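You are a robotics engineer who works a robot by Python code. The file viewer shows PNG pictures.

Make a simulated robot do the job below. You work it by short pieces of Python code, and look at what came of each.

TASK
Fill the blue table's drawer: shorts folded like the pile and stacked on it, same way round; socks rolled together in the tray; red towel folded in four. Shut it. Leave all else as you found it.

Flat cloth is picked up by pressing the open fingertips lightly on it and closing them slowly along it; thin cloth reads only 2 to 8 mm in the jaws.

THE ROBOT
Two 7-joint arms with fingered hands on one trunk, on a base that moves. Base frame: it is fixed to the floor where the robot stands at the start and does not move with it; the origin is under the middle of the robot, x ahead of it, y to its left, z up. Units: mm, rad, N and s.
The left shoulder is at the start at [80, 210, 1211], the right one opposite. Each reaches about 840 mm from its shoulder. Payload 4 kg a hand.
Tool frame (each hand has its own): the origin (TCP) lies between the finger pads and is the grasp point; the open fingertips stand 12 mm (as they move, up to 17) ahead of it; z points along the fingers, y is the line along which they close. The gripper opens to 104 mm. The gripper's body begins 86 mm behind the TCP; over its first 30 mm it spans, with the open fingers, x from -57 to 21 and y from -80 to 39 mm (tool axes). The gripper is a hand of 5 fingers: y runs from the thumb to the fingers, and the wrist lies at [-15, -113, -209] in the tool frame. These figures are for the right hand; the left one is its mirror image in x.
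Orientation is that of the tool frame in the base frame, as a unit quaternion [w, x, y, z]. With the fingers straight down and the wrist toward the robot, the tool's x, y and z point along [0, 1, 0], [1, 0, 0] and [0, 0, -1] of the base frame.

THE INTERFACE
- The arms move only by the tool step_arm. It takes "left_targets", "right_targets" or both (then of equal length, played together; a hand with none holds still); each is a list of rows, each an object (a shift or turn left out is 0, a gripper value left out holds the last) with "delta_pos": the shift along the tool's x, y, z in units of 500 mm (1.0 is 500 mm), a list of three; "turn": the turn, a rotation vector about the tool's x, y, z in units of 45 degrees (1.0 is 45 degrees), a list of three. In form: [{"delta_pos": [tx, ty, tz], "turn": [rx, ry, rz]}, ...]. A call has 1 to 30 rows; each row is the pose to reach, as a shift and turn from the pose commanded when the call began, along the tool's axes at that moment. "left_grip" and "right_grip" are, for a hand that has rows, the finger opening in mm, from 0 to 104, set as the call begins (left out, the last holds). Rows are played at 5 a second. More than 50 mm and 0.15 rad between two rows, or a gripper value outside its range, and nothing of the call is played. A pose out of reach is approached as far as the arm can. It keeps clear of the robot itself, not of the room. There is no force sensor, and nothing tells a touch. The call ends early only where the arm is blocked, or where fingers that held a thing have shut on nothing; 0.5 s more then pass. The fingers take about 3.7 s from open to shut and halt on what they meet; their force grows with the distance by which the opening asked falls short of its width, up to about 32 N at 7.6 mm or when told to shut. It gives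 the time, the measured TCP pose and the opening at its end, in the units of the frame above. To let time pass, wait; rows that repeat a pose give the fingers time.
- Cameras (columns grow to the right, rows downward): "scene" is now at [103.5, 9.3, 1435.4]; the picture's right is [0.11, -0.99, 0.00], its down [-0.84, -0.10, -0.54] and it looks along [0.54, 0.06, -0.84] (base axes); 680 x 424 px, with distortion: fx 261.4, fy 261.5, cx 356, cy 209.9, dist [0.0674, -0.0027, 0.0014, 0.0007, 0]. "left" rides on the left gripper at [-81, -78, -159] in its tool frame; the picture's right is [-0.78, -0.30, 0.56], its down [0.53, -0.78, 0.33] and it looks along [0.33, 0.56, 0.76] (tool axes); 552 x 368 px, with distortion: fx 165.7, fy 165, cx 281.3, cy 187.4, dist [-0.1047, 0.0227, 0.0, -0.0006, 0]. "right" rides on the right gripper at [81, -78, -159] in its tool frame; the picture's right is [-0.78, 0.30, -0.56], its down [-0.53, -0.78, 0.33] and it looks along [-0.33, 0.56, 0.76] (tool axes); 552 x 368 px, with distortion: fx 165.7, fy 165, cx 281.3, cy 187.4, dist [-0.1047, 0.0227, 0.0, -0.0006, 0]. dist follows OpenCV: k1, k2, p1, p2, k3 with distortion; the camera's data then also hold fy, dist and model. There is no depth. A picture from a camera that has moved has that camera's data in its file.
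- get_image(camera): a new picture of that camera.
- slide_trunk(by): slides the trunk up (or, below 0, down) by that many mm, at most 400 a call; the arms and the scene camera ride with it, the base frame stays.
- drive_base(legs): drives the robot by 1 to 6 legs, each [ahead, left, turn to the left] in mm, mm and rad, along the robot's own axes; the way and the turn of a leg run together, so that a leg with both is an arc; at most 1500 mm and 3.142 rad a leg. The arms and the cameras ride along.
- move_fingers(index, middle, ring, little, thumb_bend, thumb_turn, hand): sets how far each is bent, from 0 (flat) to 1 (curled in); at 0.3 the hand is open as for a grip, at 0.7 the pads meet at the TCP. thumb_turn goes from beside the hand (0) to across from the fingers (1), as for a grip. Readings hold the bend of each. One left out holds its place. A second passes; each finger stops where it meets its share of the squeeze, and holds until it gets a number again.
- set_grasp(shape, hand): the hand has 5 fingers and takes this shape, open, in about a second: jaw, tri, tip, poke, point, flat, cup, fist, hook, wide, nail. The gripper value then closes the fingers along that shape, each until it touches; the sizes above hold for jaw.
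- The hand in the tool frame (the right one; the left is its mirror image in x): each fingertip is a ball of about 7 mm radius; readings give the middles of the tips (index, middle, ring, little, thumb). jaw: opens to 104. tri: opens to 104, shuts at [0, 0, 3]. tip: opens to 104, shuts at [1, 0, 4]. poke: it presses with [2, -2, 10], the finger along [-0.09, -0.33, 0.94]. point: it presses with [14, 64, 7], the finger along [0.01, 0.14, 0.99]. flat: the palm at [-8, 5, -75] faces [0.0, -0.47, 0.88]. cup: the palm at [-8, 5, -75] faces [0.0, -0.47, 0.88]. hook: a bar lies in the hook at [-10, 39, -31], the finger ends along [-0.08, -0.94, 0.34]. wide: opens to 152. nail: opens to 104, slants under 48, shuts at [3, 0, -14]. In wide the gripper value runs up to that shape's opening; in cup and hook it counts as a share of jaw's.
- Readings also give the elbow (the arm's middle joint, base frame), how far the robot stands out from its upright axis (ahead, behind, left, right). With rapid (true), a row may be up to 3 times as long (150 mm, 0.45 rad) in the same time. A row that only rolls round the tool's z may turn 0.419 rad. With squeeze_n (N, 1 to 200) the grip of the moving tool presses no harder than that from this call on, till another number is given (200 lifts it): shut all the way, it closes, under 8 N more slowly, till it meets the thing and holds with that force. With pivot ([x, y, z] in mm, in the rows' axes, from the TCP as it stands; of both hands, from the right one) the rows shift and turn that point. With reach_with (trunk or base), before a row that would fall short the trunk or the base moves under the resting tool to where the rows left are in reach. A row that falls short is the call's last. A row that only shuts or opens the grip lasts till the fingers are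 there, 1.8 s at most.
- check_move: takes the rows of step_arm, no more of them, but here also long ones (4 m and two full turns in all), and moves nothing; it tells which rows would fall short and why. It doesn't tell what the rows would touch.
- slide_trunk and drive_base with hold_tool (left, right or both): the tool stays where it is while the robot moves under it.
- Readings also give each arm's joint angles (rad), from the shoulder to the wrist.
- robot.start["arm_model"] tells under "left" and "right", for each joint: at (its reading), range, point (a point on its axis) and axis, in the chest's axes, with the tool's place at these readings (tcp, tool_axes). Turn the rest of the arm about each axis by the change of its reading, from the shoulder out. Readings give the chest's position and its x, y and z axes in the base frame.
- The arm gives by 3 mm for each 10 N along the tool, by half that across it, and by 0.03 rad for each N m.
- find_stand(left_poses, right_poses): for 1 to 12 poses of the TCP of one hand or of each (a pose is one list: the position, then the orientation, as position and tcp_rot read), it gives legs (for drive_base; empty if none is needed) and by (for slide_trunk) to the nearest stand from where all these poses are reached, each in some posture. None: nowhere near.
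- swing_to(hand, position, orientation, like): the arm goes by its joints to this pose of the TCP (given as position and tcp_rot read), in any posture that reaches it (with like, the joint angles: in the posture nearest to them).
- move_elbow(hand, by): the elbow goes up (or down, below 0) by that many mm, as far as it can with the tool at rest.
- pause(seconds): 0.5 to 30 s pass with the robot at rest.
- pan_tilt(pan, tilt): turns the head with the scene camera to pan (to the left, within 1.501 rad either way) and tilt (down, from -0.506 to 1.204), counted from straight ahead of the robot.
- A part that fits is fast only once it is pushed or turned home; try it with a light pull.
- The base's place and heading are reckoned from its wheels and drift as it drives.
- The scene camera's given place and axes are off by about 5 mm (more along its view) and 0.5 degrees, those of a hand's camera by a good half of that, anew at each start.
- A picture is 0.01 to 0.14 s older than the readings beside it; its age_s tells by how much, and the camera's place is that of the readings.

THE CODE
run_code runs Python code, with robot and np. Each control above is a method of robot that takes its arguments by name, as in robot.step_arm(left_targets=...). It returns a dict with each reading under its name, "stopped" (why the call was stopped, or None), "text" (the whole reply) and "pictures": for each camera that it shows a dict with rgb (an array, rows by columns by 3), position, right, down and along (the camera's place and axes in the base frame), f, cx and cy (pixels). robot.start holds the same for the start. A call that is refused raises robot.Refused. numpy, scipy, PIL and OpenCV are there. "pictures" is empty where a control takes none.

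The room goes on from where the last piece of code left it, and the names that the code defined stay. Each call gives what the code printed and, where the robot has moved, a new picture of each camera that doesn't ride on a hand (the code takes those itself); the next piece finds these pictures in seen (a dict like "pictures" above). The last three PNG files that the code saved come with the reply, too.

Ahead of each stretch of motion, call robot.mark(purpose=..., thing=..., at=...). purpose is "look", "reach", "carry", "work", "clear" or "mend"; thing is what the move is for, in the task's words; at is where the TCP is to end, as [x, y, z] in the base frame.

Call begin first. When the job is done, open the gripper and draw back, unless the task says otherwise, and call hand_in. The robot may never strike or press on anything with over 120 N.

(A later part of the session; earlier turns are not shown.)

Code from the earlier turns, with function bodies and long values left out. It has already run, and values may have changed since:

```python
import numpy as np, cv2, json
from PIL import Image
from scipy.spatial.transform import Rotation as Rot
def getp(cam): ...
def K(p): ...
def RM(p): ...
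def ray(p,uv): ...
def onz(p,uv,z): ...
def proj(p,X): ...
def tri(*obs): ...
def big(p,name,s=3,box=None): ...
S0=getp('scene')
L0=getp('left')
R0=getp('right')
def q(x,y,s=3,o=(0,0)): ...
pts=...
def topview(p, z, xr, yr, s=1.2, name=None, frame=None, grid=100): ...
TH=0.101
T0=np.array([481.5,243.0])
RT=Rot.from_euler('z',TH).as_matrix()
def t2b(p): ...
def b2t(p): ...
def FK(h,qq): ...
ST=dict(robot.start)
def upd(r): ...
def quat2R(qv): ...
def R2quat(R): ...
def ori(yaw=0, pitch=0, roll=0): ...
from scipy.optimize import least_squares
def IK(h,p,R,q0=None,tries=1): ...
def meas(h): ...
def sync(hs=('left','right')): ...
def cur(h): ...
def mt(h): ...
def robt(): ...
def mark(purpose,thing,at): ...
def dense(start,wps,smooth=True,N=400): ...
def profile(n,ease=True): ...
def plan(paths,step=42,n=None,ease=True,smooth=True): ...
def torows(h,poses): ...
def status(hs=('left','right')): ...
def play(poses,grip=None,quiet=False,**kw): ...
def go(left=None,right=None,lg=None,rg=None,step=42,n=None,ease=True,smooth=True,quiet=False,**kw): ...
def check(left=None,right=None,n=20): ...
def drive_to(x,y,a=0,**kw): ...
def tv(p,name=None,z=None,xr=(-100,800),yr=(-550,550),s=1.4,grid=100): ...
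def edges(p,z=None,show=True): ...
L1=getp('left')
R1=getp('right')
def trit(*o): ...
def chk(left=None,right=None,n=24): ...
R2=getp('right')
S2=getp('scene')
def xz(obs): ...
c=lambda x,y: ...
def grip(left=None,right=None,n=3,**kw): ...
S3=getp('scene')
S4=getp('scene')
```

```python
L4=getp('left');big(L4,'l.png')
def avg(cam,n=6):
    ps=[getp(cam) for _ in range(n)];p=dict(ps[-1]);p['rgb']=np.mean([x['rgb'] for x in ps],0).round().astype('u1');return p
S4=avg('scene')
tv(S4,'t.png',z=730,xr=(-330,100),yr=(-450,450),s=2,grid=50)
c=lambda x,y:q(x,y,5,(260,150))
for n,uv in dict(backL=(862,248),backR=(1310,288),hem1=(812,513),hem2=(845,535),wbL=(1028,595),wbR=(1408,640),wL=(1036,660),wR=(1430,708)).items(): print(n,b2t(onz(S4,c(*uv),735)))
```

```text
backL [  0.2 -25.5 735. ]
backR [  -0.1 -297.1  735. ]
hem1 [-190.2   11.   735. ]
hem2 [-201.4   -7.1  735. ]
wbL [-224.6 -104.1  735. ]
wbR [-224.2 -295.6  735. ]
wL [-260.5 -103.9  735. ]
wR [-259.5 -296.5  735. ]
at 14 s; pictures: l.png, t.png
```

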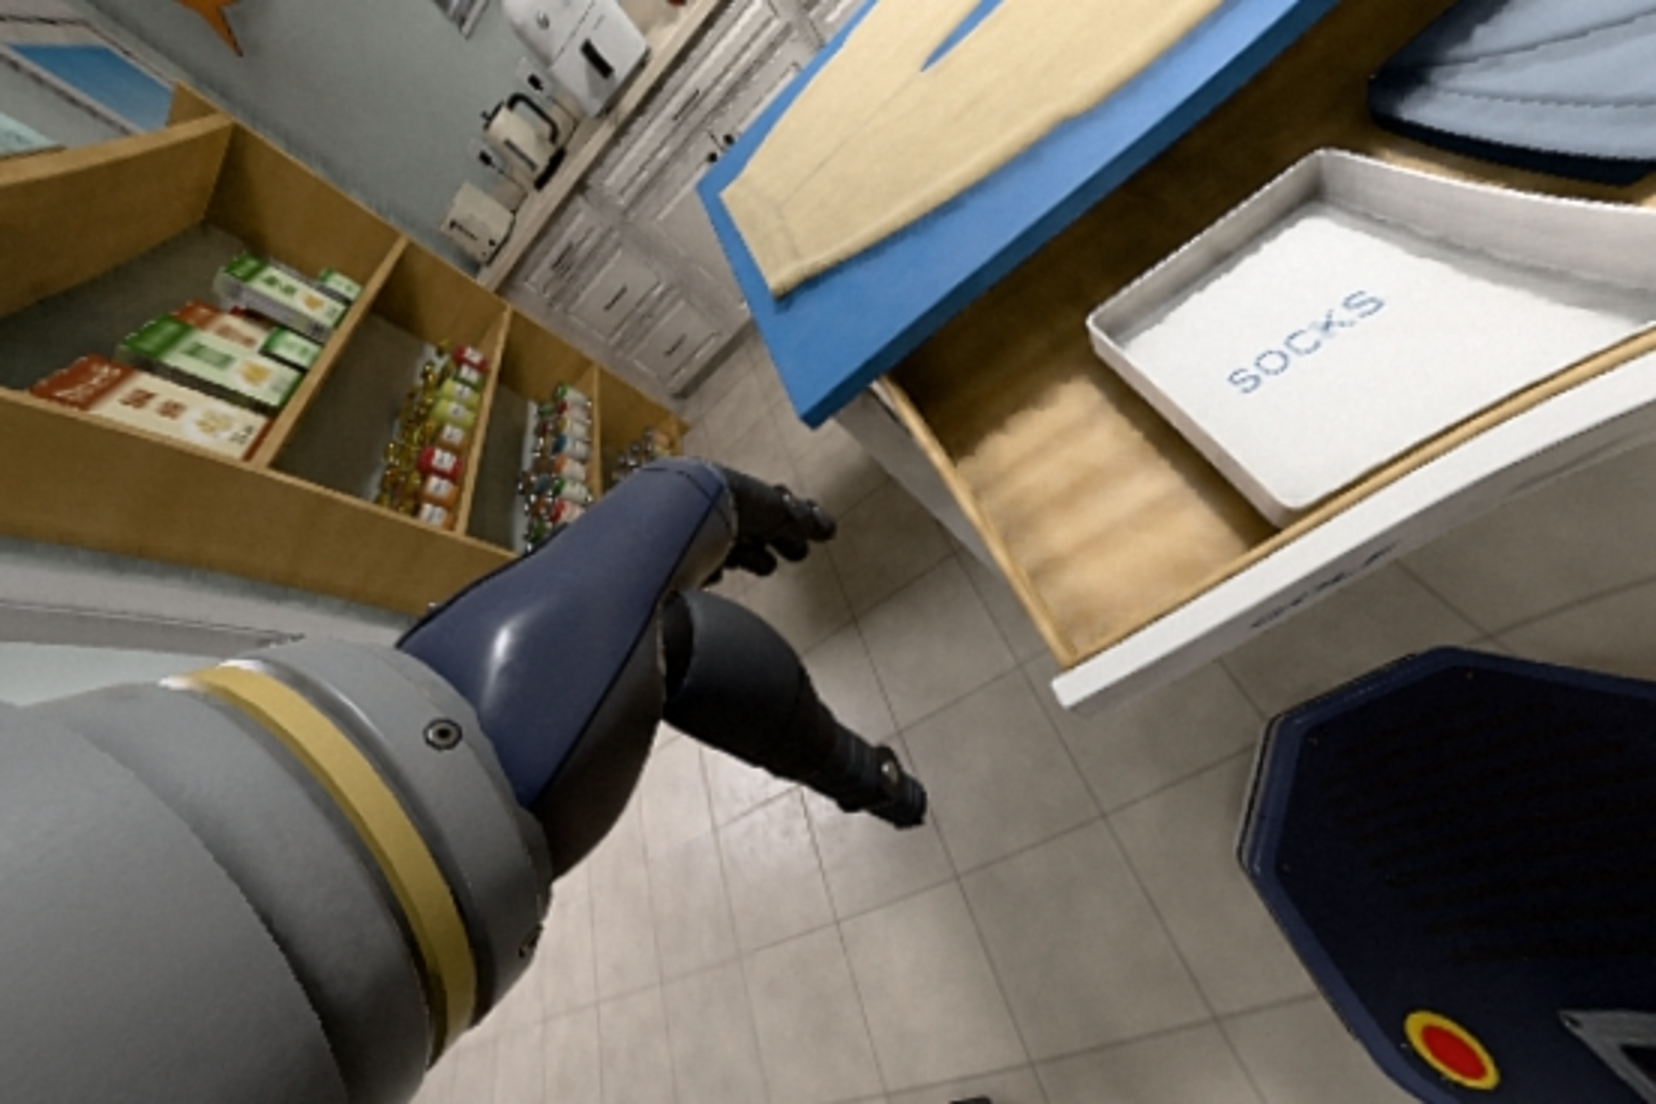

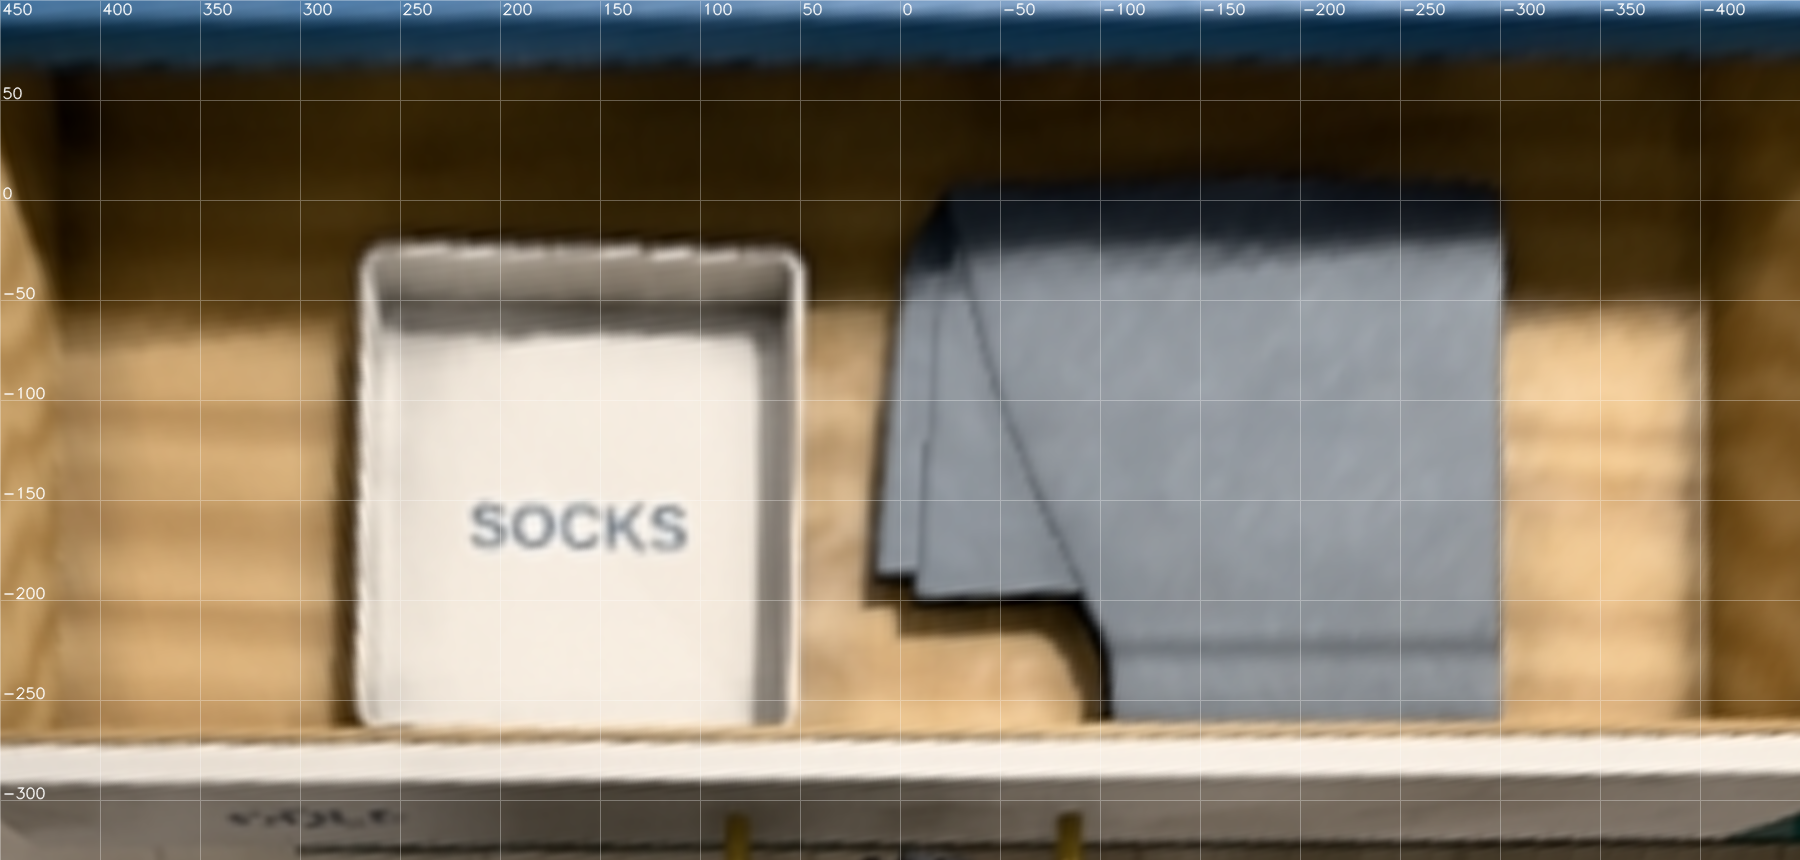

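```python
ZT=842.3
def corr(p,d):
    p=dict(p);M=RM(p);M2=Rot.from_rotvec(d[:3]).as_matrix()@M
    p['position']=np.array(p['position'])+M.T@d[3:6];p['right'],p['down'],p['along']=M2;return p
def edge_px(p):
    e=edges(p,show=False);o={}
    for k,v in e.items():
        if v is None: continue
        P=v[2];xy=P[:,::-1] if k in('front','back') else P
        o[k]=proj(p,t2b(np.c_[xy,np.full(len(xy),ZT)]))
    return o
def eres(p,o,pose,W=1000,D=750):
    r=[]
    for k,uv in o.items():
        X=b2t(onz(p,uv,ZT))[:,:2]-pose[:2];X=X@Rot.from_euler('z',pose[2]).as_matrix()[:2,:2]
        e={'front':X[:,0],'back':(X[:,0]-D)/2.5,'left':X[:,1]-W/2,'right':X[:,1]+W/2}[k]
        r.append(e/np.sqrt(len(e))*3)
    return np.concatenate(r)
E0=edge_px(S0);E1=edge_px(S2)
for free in (0,1):
    def f(x):
        d=x[:6];W,D=1000+x[12],750+x[13]
        return np.r_[eres(corr(S0,d),E0,x[6:9],W,D),eres(corr(S2,d),E1,x[9:12],W,D),d[:3]/.006,d[3:]/4,x[12:14]/(10 if free else .1),(x[9]+4)/1.5]
    s=least_squares(f,np.zeros(14),x_scale=[.01]*3+[5]*5+[.01,5,5,.01,5,5])
    print(np.degrees(s.x[:3]).round(2).tolist(),s.x[3:6],s.x[6:8],round(s.x[8],4),s.x[9:11],round(s.x[11],4),s.x[12:],s.cost)
    if not free: sol=s.x
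print('pile',trit((S4,c(862,248)),(L4,q(1450,8))),trit((S4,c(825,290)),(L4,q(1373,85))))
print('tray BR',trit((S4,c(742,274)),(L4,q(1320,152))),'BL',trit((S4,c(410,243)),(L4,q(1090,320))),'FL',trit((S4,c(350,585)),(L4,q(1287,512))))
print('front top L',trit((S4,c(-28,565)),(L4,q(1052,684))),'box FL',trit((S4,c(5,560)),(L4,q(1065,664))),'floor',trit((S4,c(420,296)),(L4,q(1116,345))),trit((S4,c(712,318)),(L4,q(1315,195))))
print('S of SOCKS',trit((S4,c(480,442)),(L4,q(1247,380))),trit((S4,c(630,458)),(L4,q(1366,303))))
```

```text
[0.25, 0.0, 0.05] [ 0.3 -2.8 -0.4] [-0.5  2.3] 0.0017 [-4.3  6.8] 0.0076 [ 0. -0.] 18.474967145060212
[0.28, 0.01, 0.06] [ 0.3 -3.2 -0.1] [-0.5  2.2] 0.0018 [-4.4  6.8] 0.0079 [-0.8 -1.3] 18.25761029333495
pile (array([-37.6, -11.9, 785.4]), [0.7, 0.7]) (array([-37.8,   6. , 757.5]), [11.1, 11.1])
tray BR (array([-44.6,  54.8, 757. ]), [0.4, 0.4]) BL (array([-53.1, 261.5, 767.3]), [1.7, 1.7]) FL (array([-270.7,  263.4,  758.1]), [0.4, 0.4])
front top L (array([-309.8,  431.5,  838.7]), [0.6, 0.6]) box FL (array([-301.4,  421.7,  827.2]), [0.3, 0.3]) floor (array([-74.1, 253.7, 743.4]), [0.2, 0.2]) (array([-65.9,  70.7, 740.5]), [1.9, 1.9])
S of SOCKS (array([-164.4,  205.2,  731.2]), [0.9, 0.9]) (array([-164.4,  115.7,  730.8]), [1.0, 1.0])
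at 14 s; pictures: none, as the robot has not moved
```

```python
views={'S0':(S0,'s',0),'L0':(L0,'l',0),'R0':(R0,'r',0),'S2':(S2,'s',1),'L1':(L1,'l',1),'R1':(R1,'r',1),'R2':(R2,'r',1),'S4':(S4,'s',1),'L4':(L4,'l',1)}
def overlay(p,segs,name,s=3):
    im=np.array(Image.fromarray(p['rgb']).resize((p['rgb'].shape[1]*s,p['rgb'].shape[0]*s),Image.BICUBIC))
    for a,b in segs:
        P=t2b(np.linspace(a,b,40));c_=(P-p['position'])@RM(p).T
        ok=(c_[:,2]>20)&(np.hypot(c_[:,0],c_[:,1])<2.3*c_[:,2])
        if ok.sum()<2: continue
        for u,v in proj(p,P[ok]): cv2.circle(im,(int(round((u+.5)*s-.5)),int(round((v+.5)*s-.5))),1,(255,0,0),-1)
    Image.fromarray(im).save(name)
x0,y0=-4.3,6.8
Rz=Rot.from_euler('z',.0076).as_matrix()
C4=[Rz@np.array(v)+[x0,y0,0] for v in ([0,500,ZT],[0,-500,ZT],[750,-500,ZT],[750,500,ZT])]
segs=[(C4[i],C4[(i+1)%4]) for i in range(4)]
overlay(L1,segs,'l.png');overlay(R1,segs,'r.png')
print(L1['position'],L1['right'],L1['down'],L1['along'])
np.set_printoptions(precision=3)
for p,h in ((L4,'left'),(getp('right'),'right')):
    P,R=meas(h);print(R.T@(p['position']-P),R.T@p['along'],R.T@p['right'])
np.set_printoptions(precision=1)
```

```text
[  73.6  602.2 1113.2] [-0.2 -0.8 -0.6] [-0.8  0.5 -0.3] [ 0.5  0.4 -0.8]
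[ -81.186  -79.218 -158.889] [0.333 0.555 0.762] [-0.775 -0.299  0.557]
[  81.139  -77.499 -159.273] [-0.335  0.554  0.762] [-0.776  0.297 -0.557]
at 14 s; pictures: l.png, r.png
```

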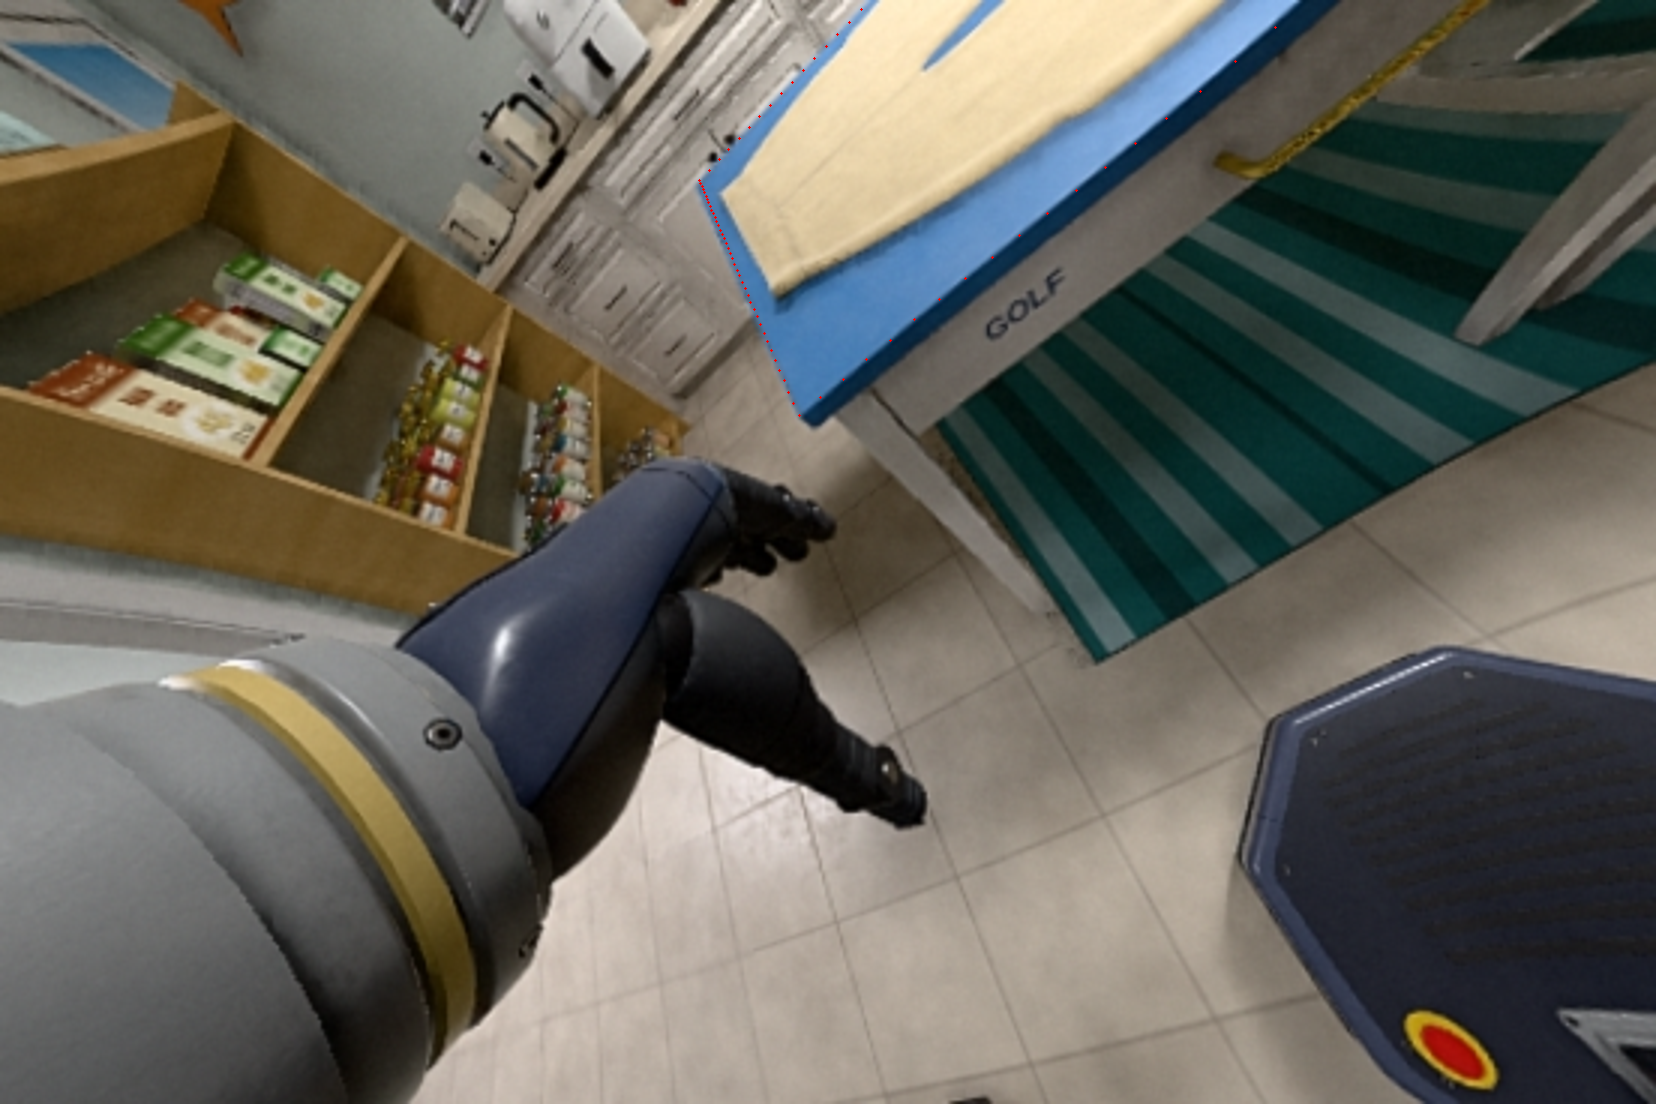

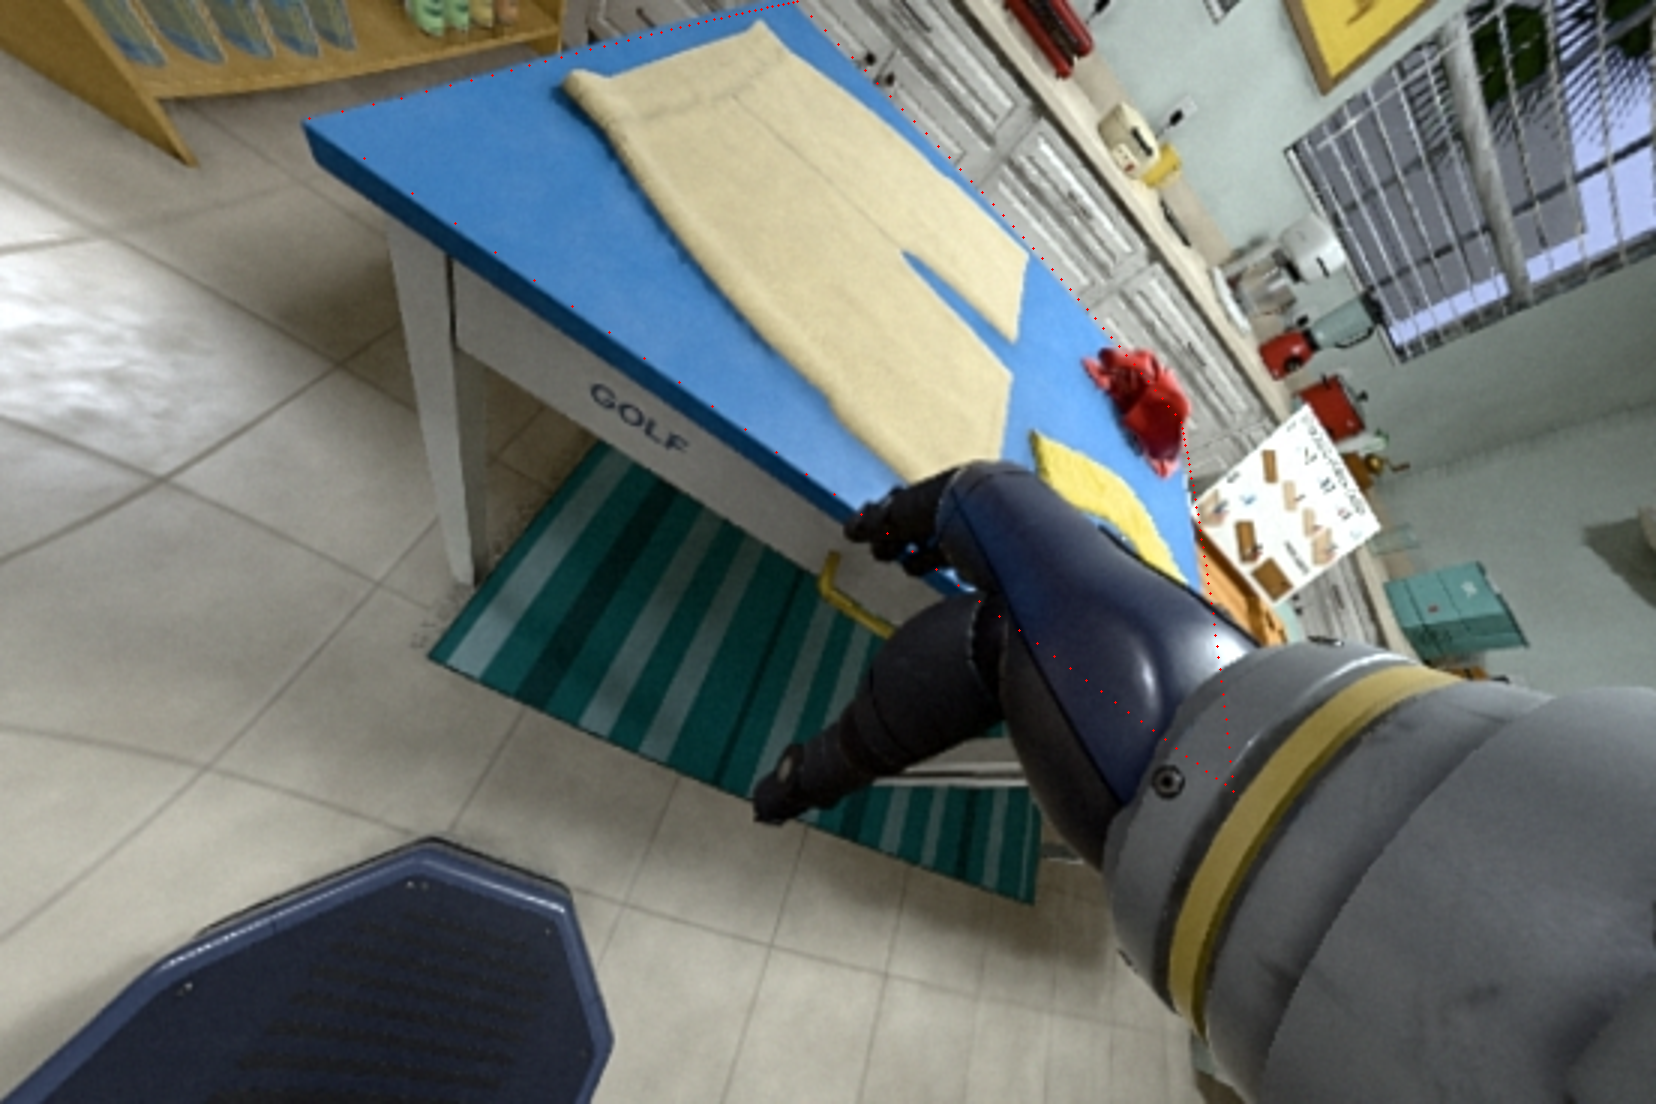

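```python
def refine_edges(p,segs,names,win=4.,chan='blue'):
    # sub-pixel edge points near the projected table edges
    im=p['rgb'].astype('f4');out={}
    bl=im[...,2]-im[...,0]
    for (a,b),nm in zip(segs,names):
        P=t2b(np.linspace(a,b,80)[3:-3]);c_=(P-p['position'])@RM(p).T
        ok=(c_[:,2]>20)&(np.hypot(c_[:,0],c_[:,1])<2.2*c_[:,2])
        if ok.sum()<4: continue
        P=P[ok];uv=proj(p,P);inn=proj(p,P+(t2b([375,0,ZT])-P)*.02)-uv
        tg=np.gradient(uv,axis=0);nr=np.c_[-tg[:,1],tg[:,0]];nr/=np.linalg.norm(nr,axis=1,keepdims=True);nr*=np.sign((nr*inn).sum(1))[:,None]
        ts=np.arange(-win-1.5,win+1.51,.25);res=[]
        for u,n in zip(uv,nr):
            xy=(u+ts[:,None]*n).astype('f4')
            if xy.min()<1 or xy[:,0].max()>im.shape[1]-2 or xy[:,1].max()>im.shape[0]-2: continue
            col=cv2.remap(im,xy[None,:,0],xy[None,:,1],cv2.INTER_LINEAR)[0]
            sig=col[:,2] if nm=='front' else col[:,2]-col[:,0]
            g=sig[6:]-sig[:-6];i=int(np.argmax(g))
            if i<3 or i>len(g)-4 or g[i]<18: continue
            j=min(i+9,len(col)-1)
            if col[j,2]-col[j,0]<45 or col[j,2]<110: continue
            w=np.clip(g[i-3:i+4]-g[i]*.5,0,None);t=(w*ts[3:-3][i-3:i+4]).sum()/w.sum()
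            res.append(u+t*n)
        if len(res)>=4: out[nm]=np.array(res)
    return out
NM=['front','right','back','left']
def rect(pose,W=1000,D=750):
    Rz=Rot.from_euler('z',pose[2]).as_matrix()
    C=[Rz@np.array(v)+[pose[0],pose[1],0] for v in ([0,W/2,ZT],[0,-W/2,ZT],[D,-W/2,ZT],[D,W/2,ZT])]
    return [(C[i],C[(i+1)%4]) for i in range(4)]
poses=[sol[6:9],sol[9:12]]
EP={k:refine_edges(views[k][0],rect(poses[views[k][2]]),NM) for k in ('S0','L0','R0','S2','L1','R1')}
EP['R2']={'front':np.array([q(560,385),q(400,279),q(300,213),q(480,332)])}
print({k:{n:len(v) for n,v in e.items()} for k,e in EP.items()})
def lineres(p,uv,a,b):
    a=t2b(a)-p['position'];b=t2b(b)-p['position'];n=np.cross(a,b);n/=np.linalg.norm(n)
    return ray(p,uv)@n*p['f']
PT={k:[('S0',q(*a)),('L0',q(*b)),('R0',q(*c_))] for k,(a,b,c_) in pts.items() if 'foot' not in k and 'corner' not in k}
PT['rugFL0']=[('S0',q(698,946)),('L0',q(976,820)),('R0',q(25,643))]
PT['rugFR0']=[('S0',q(1726,968)),('R0',q(946,878))]
PT['rugFL1']=[('S2',(313.6,288.5)),('L1',q(1097,661)),('R1',q(429,656))]
PT['rugFR1']=[('S2',(670.5,334.5)),('R1',q(1034,904))]
PT['ftl']=[('S4',(254.0,263.2)),('L4',q(1052,684))]
PT['S']=[('S4',c(480,442)),('L4',q(1247,380))]
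PT['S2']=[('S4',c(630,458)),('L4',q(1366,303))]
PT['GOLF']=[('S2',(336.8,183)),('L1',q(1027,305)),('R1',q(638,418)),('R2',q(240,380))][1:3]
def f(x):
    d={'s':x[:6],'l':x[6:12],'r':x[12:18]};ps=[x[18:21],x[21:24]];dz=np.array([0,0,x[24]]);r=[]
    cp={k:corr(v[0],d[v[1]]) for k,v in views.items()}
    for k,e in EP.items():
        sg=dict(zip(NM,rect(ps[views[k][2]],1000+x[25],750+x[26])))
        for n,uv in e.items(): r.append(lineres(cp[k],uv,sg[n][0]+dz,sg[n][1]+dz)/np.sqrt(len(uv))*2/.35)
    for k,ob in PT.items():
        A=np.zeros((3,3));b=np.zeros(3)
        for v,uv in ob:
            dd=ray(cp[v],uv)[0];M=np.eye(3)-np.outer(dd,dd);A+=M;b+=M@cp[v]['position']
        X=np.linalg.solve(A,b)
        for v,uv in ob: r.append((proj(cp[v],X)-uv)/.8)
        if 'rug' in k: r.append([(X[2]-2)/4])
    r+= [x[:3]/.006,x[3:6]/4,x[6:9]/.004,x[9:12]/2.5,x[12:15]/.004,x[15:18]/2.5,x[25:27]/5]
    return np.concatenate(r)
x0=np.zeros(27);x0[18:24]=sol[6:12]
s=least_squares(f,x0,loss='soft_l1',x_scale=([.01]*3+[5]*3)*3+[5,5,.01]*2+[5]*3)
x=s.x
for i in range(3): print(np.degrees(x[6*i:6*i+3]).round(2).tolist(),x[6*i+3:6*i+6])
print(x[18:24].round(4).tolist(),'dz,W,D',x[24:],s.cost,len(s.fun))
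CAL={'scene':x[:6],'left':x[6:12],'right':x[12:18]}
cp={k:corr(v[0],{'s':x[:6],'l':x[6:12],'r':x[12:18]}[v[1]]) for k,v in views.items()}
for k,ob in PT.items(): print(k,trit(*[(cp[v],uv) for v,uv in ob]))
```

```text
{'S0': {'front': 40, 'right': 74, 'back': 72, 'left': 74}, 'L0': {'front': 44, 'back': 55, 'left': 32}, 'R0': {'front': 32, 'right': 45, 'back': 25}, 'S2': {'front': 74, 'right': 74, 'back': 68, 'left': 74}, 'L1': {'front': 32, 'back': 27, 'left': 74}, 'R1': {'front': 30, 'right': 31, 'back': 57, 'left': 47}, 'R2': {'front': 4}}
[0.21, 0.34, 0.57] [ 3.8 -2.5  1. ]
[-0.04, 0.08, -0.15] [-0.   1.6  1.2]
[0.16, -0.37, -0.11] [ 0.4  1.2 -4. ]
[-2.4368, 2.6243, 0.0123, -2.7442, 8.3146, 0.0186] dz,W,D [-0.2 -1.   0. ] 23.2742693747585 1193
hem near (array([ 48.2,  -9.8, 843.5]), [1.3, 0.5, 1.0])
hem near in (array([329.1,  -6.6, 843.8]), [0.4, 0.1, 0.4])
hem far in (array([401.9,  -7. , 842.1]), [1.1, 0.5, 1.1])
hem far (array([681.9,  -2.7, 850.1]), [0.3, 0.7, 0.8])
sock2 cuff far (array([108. , -55.8, 848.1]), [1.1, 1.5, 0.7])
sock2 cuff near (array([ 33.3, -89.7, 850.1]), [1.1, 0.2, 1.2])
sock1 cuff far (array([255.6, -53.4, 847.8]), [0.2, 0.2, 0.2])
sock1 cuff near (array([179.4, -87.8, 846.8]), [2.6, 2.5, 1.4])
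rugFL0 (array([-132.7,  435.5,    0.9]), [0.5, 1.4, 0.9])
rugFR0 (array([ -112.7, -1262. ,     7.1]), [0.5, 0.5])
rugFL1 (array([-134.6,  438.2,    4.6]), [1.8, 1.6, 1.9])
rugFR1 (array([ -102.9, -1276.7,    -7.3]), [0.0, 0.0])
ftl (array([-308.3,  435.2,  825. ]), [0.2, 0.2])
S (array([-163.1,  205.5,  726.6]), [0.4, 0.4])
S2 (array([-162.9,  115.4,  726.6]), [0.1, 0.1])
GOLF (array([  3.4, 290. , 769.1]), [1.7, 1.7])
at 14 s; pictures: none, as the robot has not moved
```

```python
def getp(cam):
    return corr(robot.get_image(camera=cam)['pictures'][cam],CAL[cam])
def setframe(pose):
    global T0,TH,RT
    T0=t2b([pose[0],pose[1],0])[:2];TH=TH+pose[2];RT=Rot.from_euler('z',TH).as_matrix()
def reloc(p=None,win=6):
    p=p or getp('scene');pose=np.zeros(3)
    for w in (win,2.5):
        e=refine_edges(p,rect(pose),NM,w)
        def f(x):
            sg=dict(zip(NM,rect(x)))
            return np.concatenate([lineres(p,uv,*sg[n]) for n,uv in e.items()]+[x/[200,200,1]])
        s=least_squares(f,pose,loss='cauchy',f_scale=.4,x_scale=[5,5,.01]);pose=s.x
    print('reloc',pose.round(4).tolist(),{n:len(v) for n,v in e.items()},'res',round(float(np.median(np.abs(s.fun))),2))
    setframe(pose);print('robot',np.round(robt(),3).tolist());return p
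h0=t2b([-18.6,18.5,752])
S4=reloc();print('handle grip closed',b2t(h0),'now',mt('right'),cur('right')[0])
S2c=corr(S2,CAL['scene']);L4=corr(L4,CAL['left'])
print('pile',trit((S4,c(825,290)),(L4,q(1373,85))),'tray',trit((S4,c(742,274)),(L4,q(1320,152))),trit((S4,c(350,585)),(L4,q(1287,512))))
for n,uv in dict(backL=(862,248),backR=(1310,288),hem1=(812,513),hem2=(845,535),wbL=(1028,595),wbR=(1408,640),wL=(1036,660),wR=(1430,708)).items(): print(n,b2t(onz(S4,c(*uv),745)))
HG=b2t(h0);HOPEN=mt('right')
mark('work','drawer',HG)
go(right=[(HG+[0,0,0],None)],step=34)
S5=getp('scene');big(S5,'c.png',5,(260,150,640,260))
```

```text
reloc [-2.6842, 8.2059, 0.0183] {'front': 74, 'right': 74, 'back': 67, 'left': 74} res 0.07
robot [-610.698, 162.54, -0.024]
handle grip closed [-15.7  10.6 752. ] now [-344.4    9.9  751.7] [-347.2   11.1  752. ]
pile (array([-33.9,  -0.7, 755.3]), [9.4, 9.4]) tray (array([-40.3,  48.4, 755.1]), [1.8, 1.8]) (array([-262.1,  259.9,  751.3]), [0.0, 0.0])
backL [ -3.2 -28.8 745. ]
backR [  -5.2 -296.2  745. ]
hem1 [-190.     8.2  745. ]
hem2 [-201.2   -9.5  745. ]
wbL [-224.6 -104.9  745. ]
wbR [-225.5 -293.7  745. ]
wL [-260.  -104.5  745. ]
wR [-260.2 -294.4  745. ]
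right at [-21.3  10.3 745. ] err [-5.6 -0.3 -7. ] ang 0.4 open 0.0 elbow [-513.  -47.  911.] q [ -13.    8.    1.   46. -164.  -43.  167.]
at 17 s; pictures: scene, c.png
```

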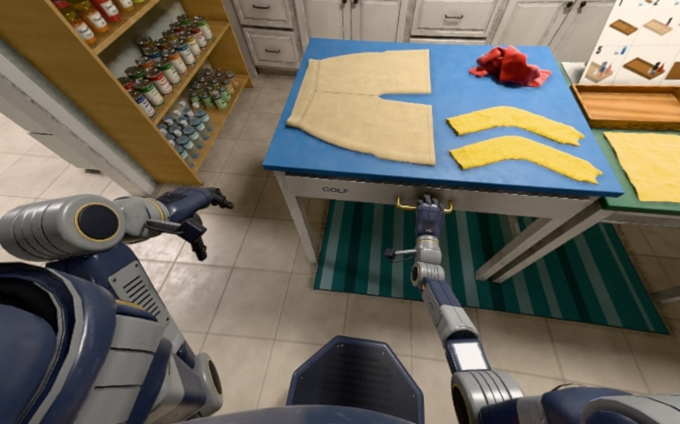

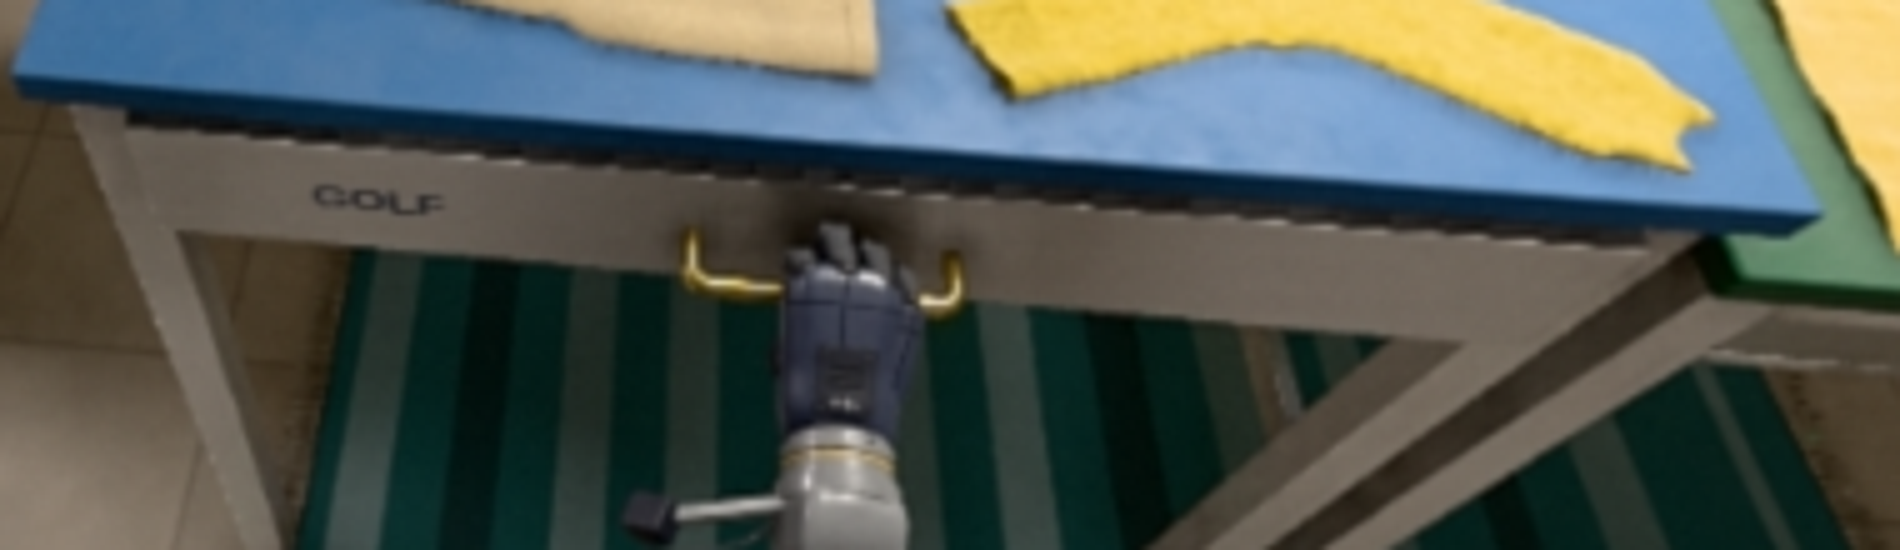

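```python
S5=avg('scene');tv(S5,'t.png',z=847,xr=(-50,780),yr=(-150,550),s=1.6,grid=50)
def ikt(h,p,R,rob,chest_z=None,q0=None,tries=4):
    cz=ST['chest position'][2] if chest_z is None else chest_z
    Rr=Rot.from_euler('z',rob[2]).as_matrix()
    pl=Rr.T@(np.array(p,float)-[rob[0],rob[1],cz])
    x,e=IK(h,pl,Rr.T@R,q0,tries);pts=FK(h,x)[2]
    return np.degrees(x).round(),round(e,1),(Rr@pts[3]+[rob[0],rob[1],cz]).round()
q0r=[-.578,.469,-.07,1.85,-.347,-1.77,.48];q0l=[.578,.469,.07,1.85,.347,-1.77,-.48]
for rx in (-80,-110):
  for yaw in (0,15):
    print(rx,yaw,ikt('right',[680,40,853],ori(yaw),[rx,130,0],q0=q0r),ikt('left',[575,440,853],ori(yaw),[rx,130,0],q0=q0l))
for rx in (-300,-380):
  for pit in (0,30,45):
    print(rx,pit,ikt('right',[65,40,870],ori(0,pit),[rx,130,0],q0=q0r),ikt('left',[180,440,875],ori(0,pit),[rx,130,0],q0=q0l))
```

```text
-80 0 (array([-11.,  72.,   3.,   6., -12., -43.,  15.]), np.float64(0.0), array([ 273.,  -28., 1101.])) (array([ 15.,  43.,  -2.,  60.,  10., -67., -14.]), np.float64(0.0), array([181., 390., 977.]))
-80 15 (array([ -8.,  74.,  10.,   3.,  -3., -40., -11.]), np.float64(1.0), array([ 278.,  -38., 1109.])) (array([ 12.,  42.,  -3.,  62.,  -1., -67.,   6.]), np.float64(0.0), array([178., 380., 973.]))
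-110 0 (array([-10.,  74., -12.,   3.,   2., -37.,  16.]), np.float64(20.6), array([ 247.,  -38., 1108.])) (array([ 14.,  49.,  -2.,  49.,  10., -62., -14.]), np.float64(0.0), array([174., 392., 999.]))
-110 15 (array([ -7.,  74., -28.,   3.,  34., -36., -10.]), np.float64(22.9), array([ 251.,  -57., 1110.])) (array([ 12.,  48.,  -4.,  52.,  -2., -63.,   7.]), np.float64(0.0), array([172., 382., 994.]))
-300 0 (array([-31.,  -5.,  -1., 125., -18., -87.,  27.]), np.float64(0.0), array([-263., -105.,  914.])) (array([ 24.,  15.,  -2., 105.,  13., -85., -18.]), np.float64(0.0), array([-166.,  365.,  916.]))
-300 30 (array([-43., -29.,  -5., 122., -61., -53.,  67.]), np.float64(0.0), array([-341., -194.,  958.])) (array([ 31.,  -7.,  -1., 110.,  40., -46., -43.]), np.float64(0.0), array([-272.,  309.,  916.]))
-300 45 (array([-57., -33.,  -2., 113., -88., -58.,  96.]), np.float64(0.0), array([-318., -231.,  968.])) (array([ 41., -14.,  -6., 104.,  75., -36., -79.]), np.float64(0.0), array([-292.,  281.,  924.]))
-380 0 (array([-25.,   9.,   2., 112., -14., -85.,  19.]), np.float64(0.0), array([-279.,  -69.,  911.])) (array([ 19.,  28.,  -3.,  87.,  11., -80., -15.]), np.float64(0.0), array([-185.,  381.,  937.]))
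-380 30 (array([-34., -15.,   1., 114., -44., -46.,  49.]), np.float64(0.0), array([-383., -135.,  926.])) (array([ 24.,   7.,  -2.,  97.,  31., -42., -33.]), np.float64(0.0), array([-289.,  346.,  911.]))
-380 45 (array([-50., -21.,   8., 107., -79., -42.,  87.]), np.float64(0.0), array([-386., -176.,  938.])) (array([ 27.,  -0.,  -2.,  92.,  67., -27., -68.]), np.float64(0.0), array([-320.,  331.,  911.]))
at 17 s; pictures: t.png
```

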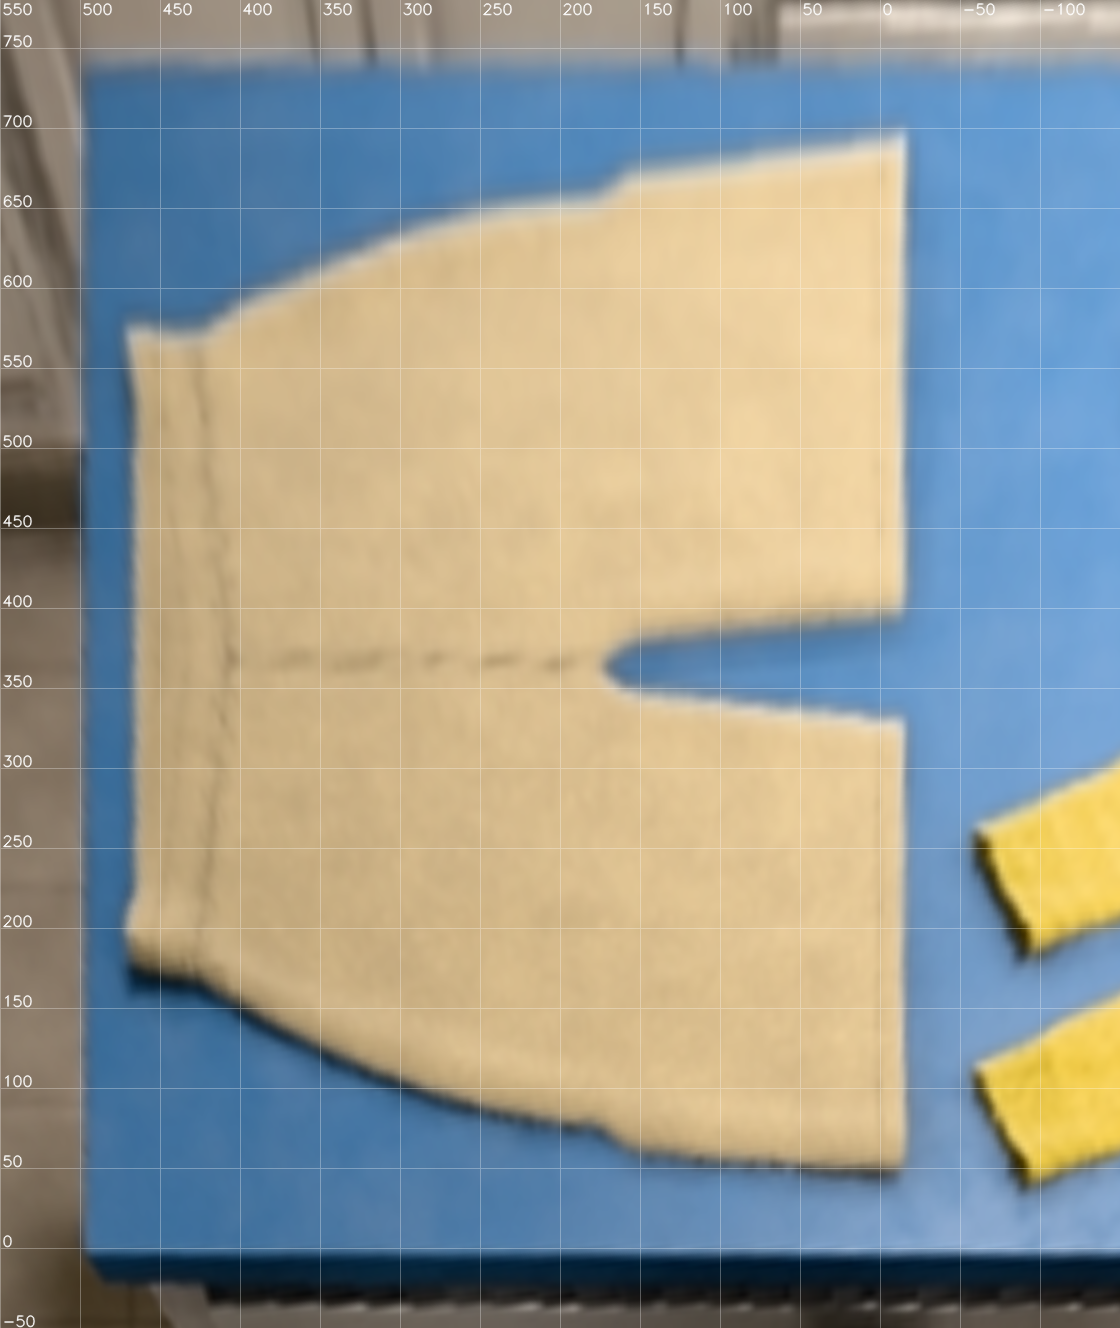

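```python
S0c=corr(S0,CAL['scene']);L0c=corr(L0,CAL['left']);R0c=corr(R0,CAL['right']);R1c=corr(R1,CAL['right']);L1c=corr(L1,CAL['left'])
print(tri((S0c,q(1010,1008)),(L0c,q(1272,718)),(R0c,q(432,842))),tri((S0c,q(880,1120)),(L0c,q(1240,860)),(R0c,q(165,960))))
for z in (200,250):
    print(z,[onz(S0c,q(*u),z) for u in [(1010,1008),(880,1120),(858,1210),(1160,1025),(1270,1165),(1270,1240)]])
print('leg foot',b2t(onz(R1c,q(455,580),0)),b2t(onz(R1c,q(474,585),0)),b2t(onz(S5,(310,261),0)),b2t(onz(S5,(316,261),0)))
for hd in (8,12):
    print(ikt('right',[680,35,853],ori(0),[-85,130,np.radians(hd)],q0=q0r),ikt('left',[565,435,853],ori(0),[-85,130,np.radians(hd)],q0=q0l))
```

```text
(array([252.4, 105.2, 185. ]), [3.0, 1.6, 3.0]) (array([105.6, 249.3, 218.1]), [3.4, 6.9, 3.8])
200 [array([249.4, 106.6, 200. ]), array([102.3, 253.8, 200. ]), array([ 11.1, 256.3, 200. ]), array([ 255.2, -104.6,  200. ]), array([ 119.1, -251.4,  200. ]), array([  46.4, -248.9,  200. ])]
250 [array([243.6, 102.5, 250. ]), array([102.4, 243.8, 250. ]), array([ 15. , 246.1, 250. ]), array([ 249.1, -100.2,  250. ]), array([ 118.6, -241. ,  250. ]), array([  48.8, -238.6,  250. ])]
leg foot [ 19.3 480.1   0. ] [ 27.7 447.7   0. ] [ 26.7 484.6   0. ] [ 30.1 450.3   0. ]
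(array([ -2.,  61.,   4.,  29., -10., -53.,  10.]), np.float64(0.0), array([ 269.,  -22., 1046.])) (array([  6.,  47.,  -5.,  52.,  10., -63., -11.]), np.float64(0.0), array([163., 399., 992.]))
(array([  2.,  56.,   5.,  36., -10., -56.,   9.]), np.float64(0.0), array([ 270.,  -16., 1028.])) (array([  1.,  50.,  -5.,  47.,  11., -61., -11.]), np.float64(0.0), array([ 160.,  403., 1004.]))
at 17 s; pictures: none, as the robot has not moved
```

```python
def rel_to_now(p,R,rob):
    r0=robt();A=Rot.from_euler('z',r0[2]-rob[2]).as_matrix()
    return A@(np.array(p,float)-[rob[0],rob[1],0])+[r0[0],r0[1],0],A@R
STAND1=[-85,140,np.radians(9)]
pr,Rr=rel_to_now([640,30,935],ori(0),STAND1);pl,Rl=rel_to_now([520,425,935],ori(0),STAND1)
print(pr,pl)
rp=[([-95,10,792],None),([-100,-10,885],ori(-4,35)),([-10,-50,935],ori(-8,8)),(pr,Rr)]
chk(right=rp,left=[(pl,Rl)])
mark('clear','drawer handle',[-95,10,792])
go(right=[([-22,10,748],None)],rg=44,n=5)
```

```text
[ 82.6 -76.5 935. ] [ 35.8 333.6 935. ]
every row is in reach 
right at [-27.2   8.9 744.4] err [-5.2 -1.1 -3.6] ang 0.3 open 49.0 elbow [-517.  -53.  911.] q [  -7.    8.   -6.   47. -161.  -44.  166.]
at 19 s; pictures: scene
```

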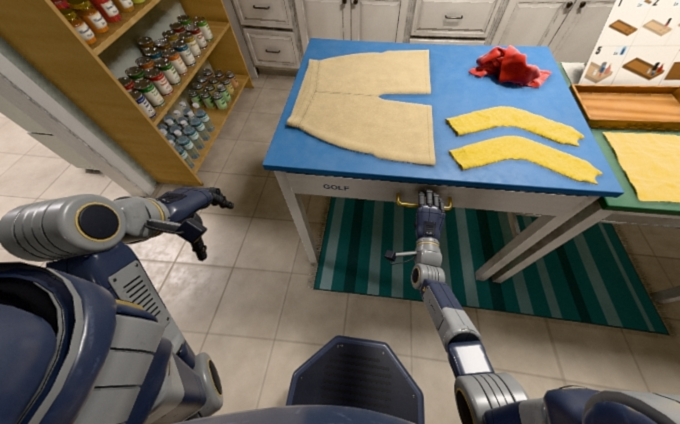

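```python
mark('reach','shorts',[640,30,935])
ok=go(right=rp,left=[(pl,Rl)],lg=46,rg=46)
if ok:
    r=drive_to(*STAND1); status()
    S6=reloc(win=8); big(S6,'s.png',2.5)
```

```text
left at [ 36.  331.9 935.7] err [ 0.2 -1.8  0.7] ang 0.3 open 45.5 elbow [-325.  493. 1029.] q [ 29.  55. -50.  74.  34. -74.  13.]
right at [ 81.8 -78.  934.5] err [-0.8 -1.5 -0.5] ang 0.3 open 46.0 elbow [-304. -199. 1088.] q [ 28.  68. -63.  58.  37. -67.  35.]
stopped None robot [-75.534, 131.128, 0.17]
left at [522.4 427.2 938.6] err [0. 0. 0.] ang 0.0 open 45.5 elbow [ 153.  513. 1035.] q [ 27.  57. -50.  67.  35. -71.  12.]
right at [644.9  32.3 937.1] err [0. 0. 0.] ang 0.0 open 46.0 elbow [ 300. -142. 1093.] q [ 24.  69. -63.  50.  38. -64.  33.]
reloc [5.8174, -1.4613, 0.0037] {'front': 30, 'right': 15, 'back': 56, 'left': 59} res 0.17
robot [-80.858, 132.89, 0.166]
at 29 s; pictures: scene, s.png
```

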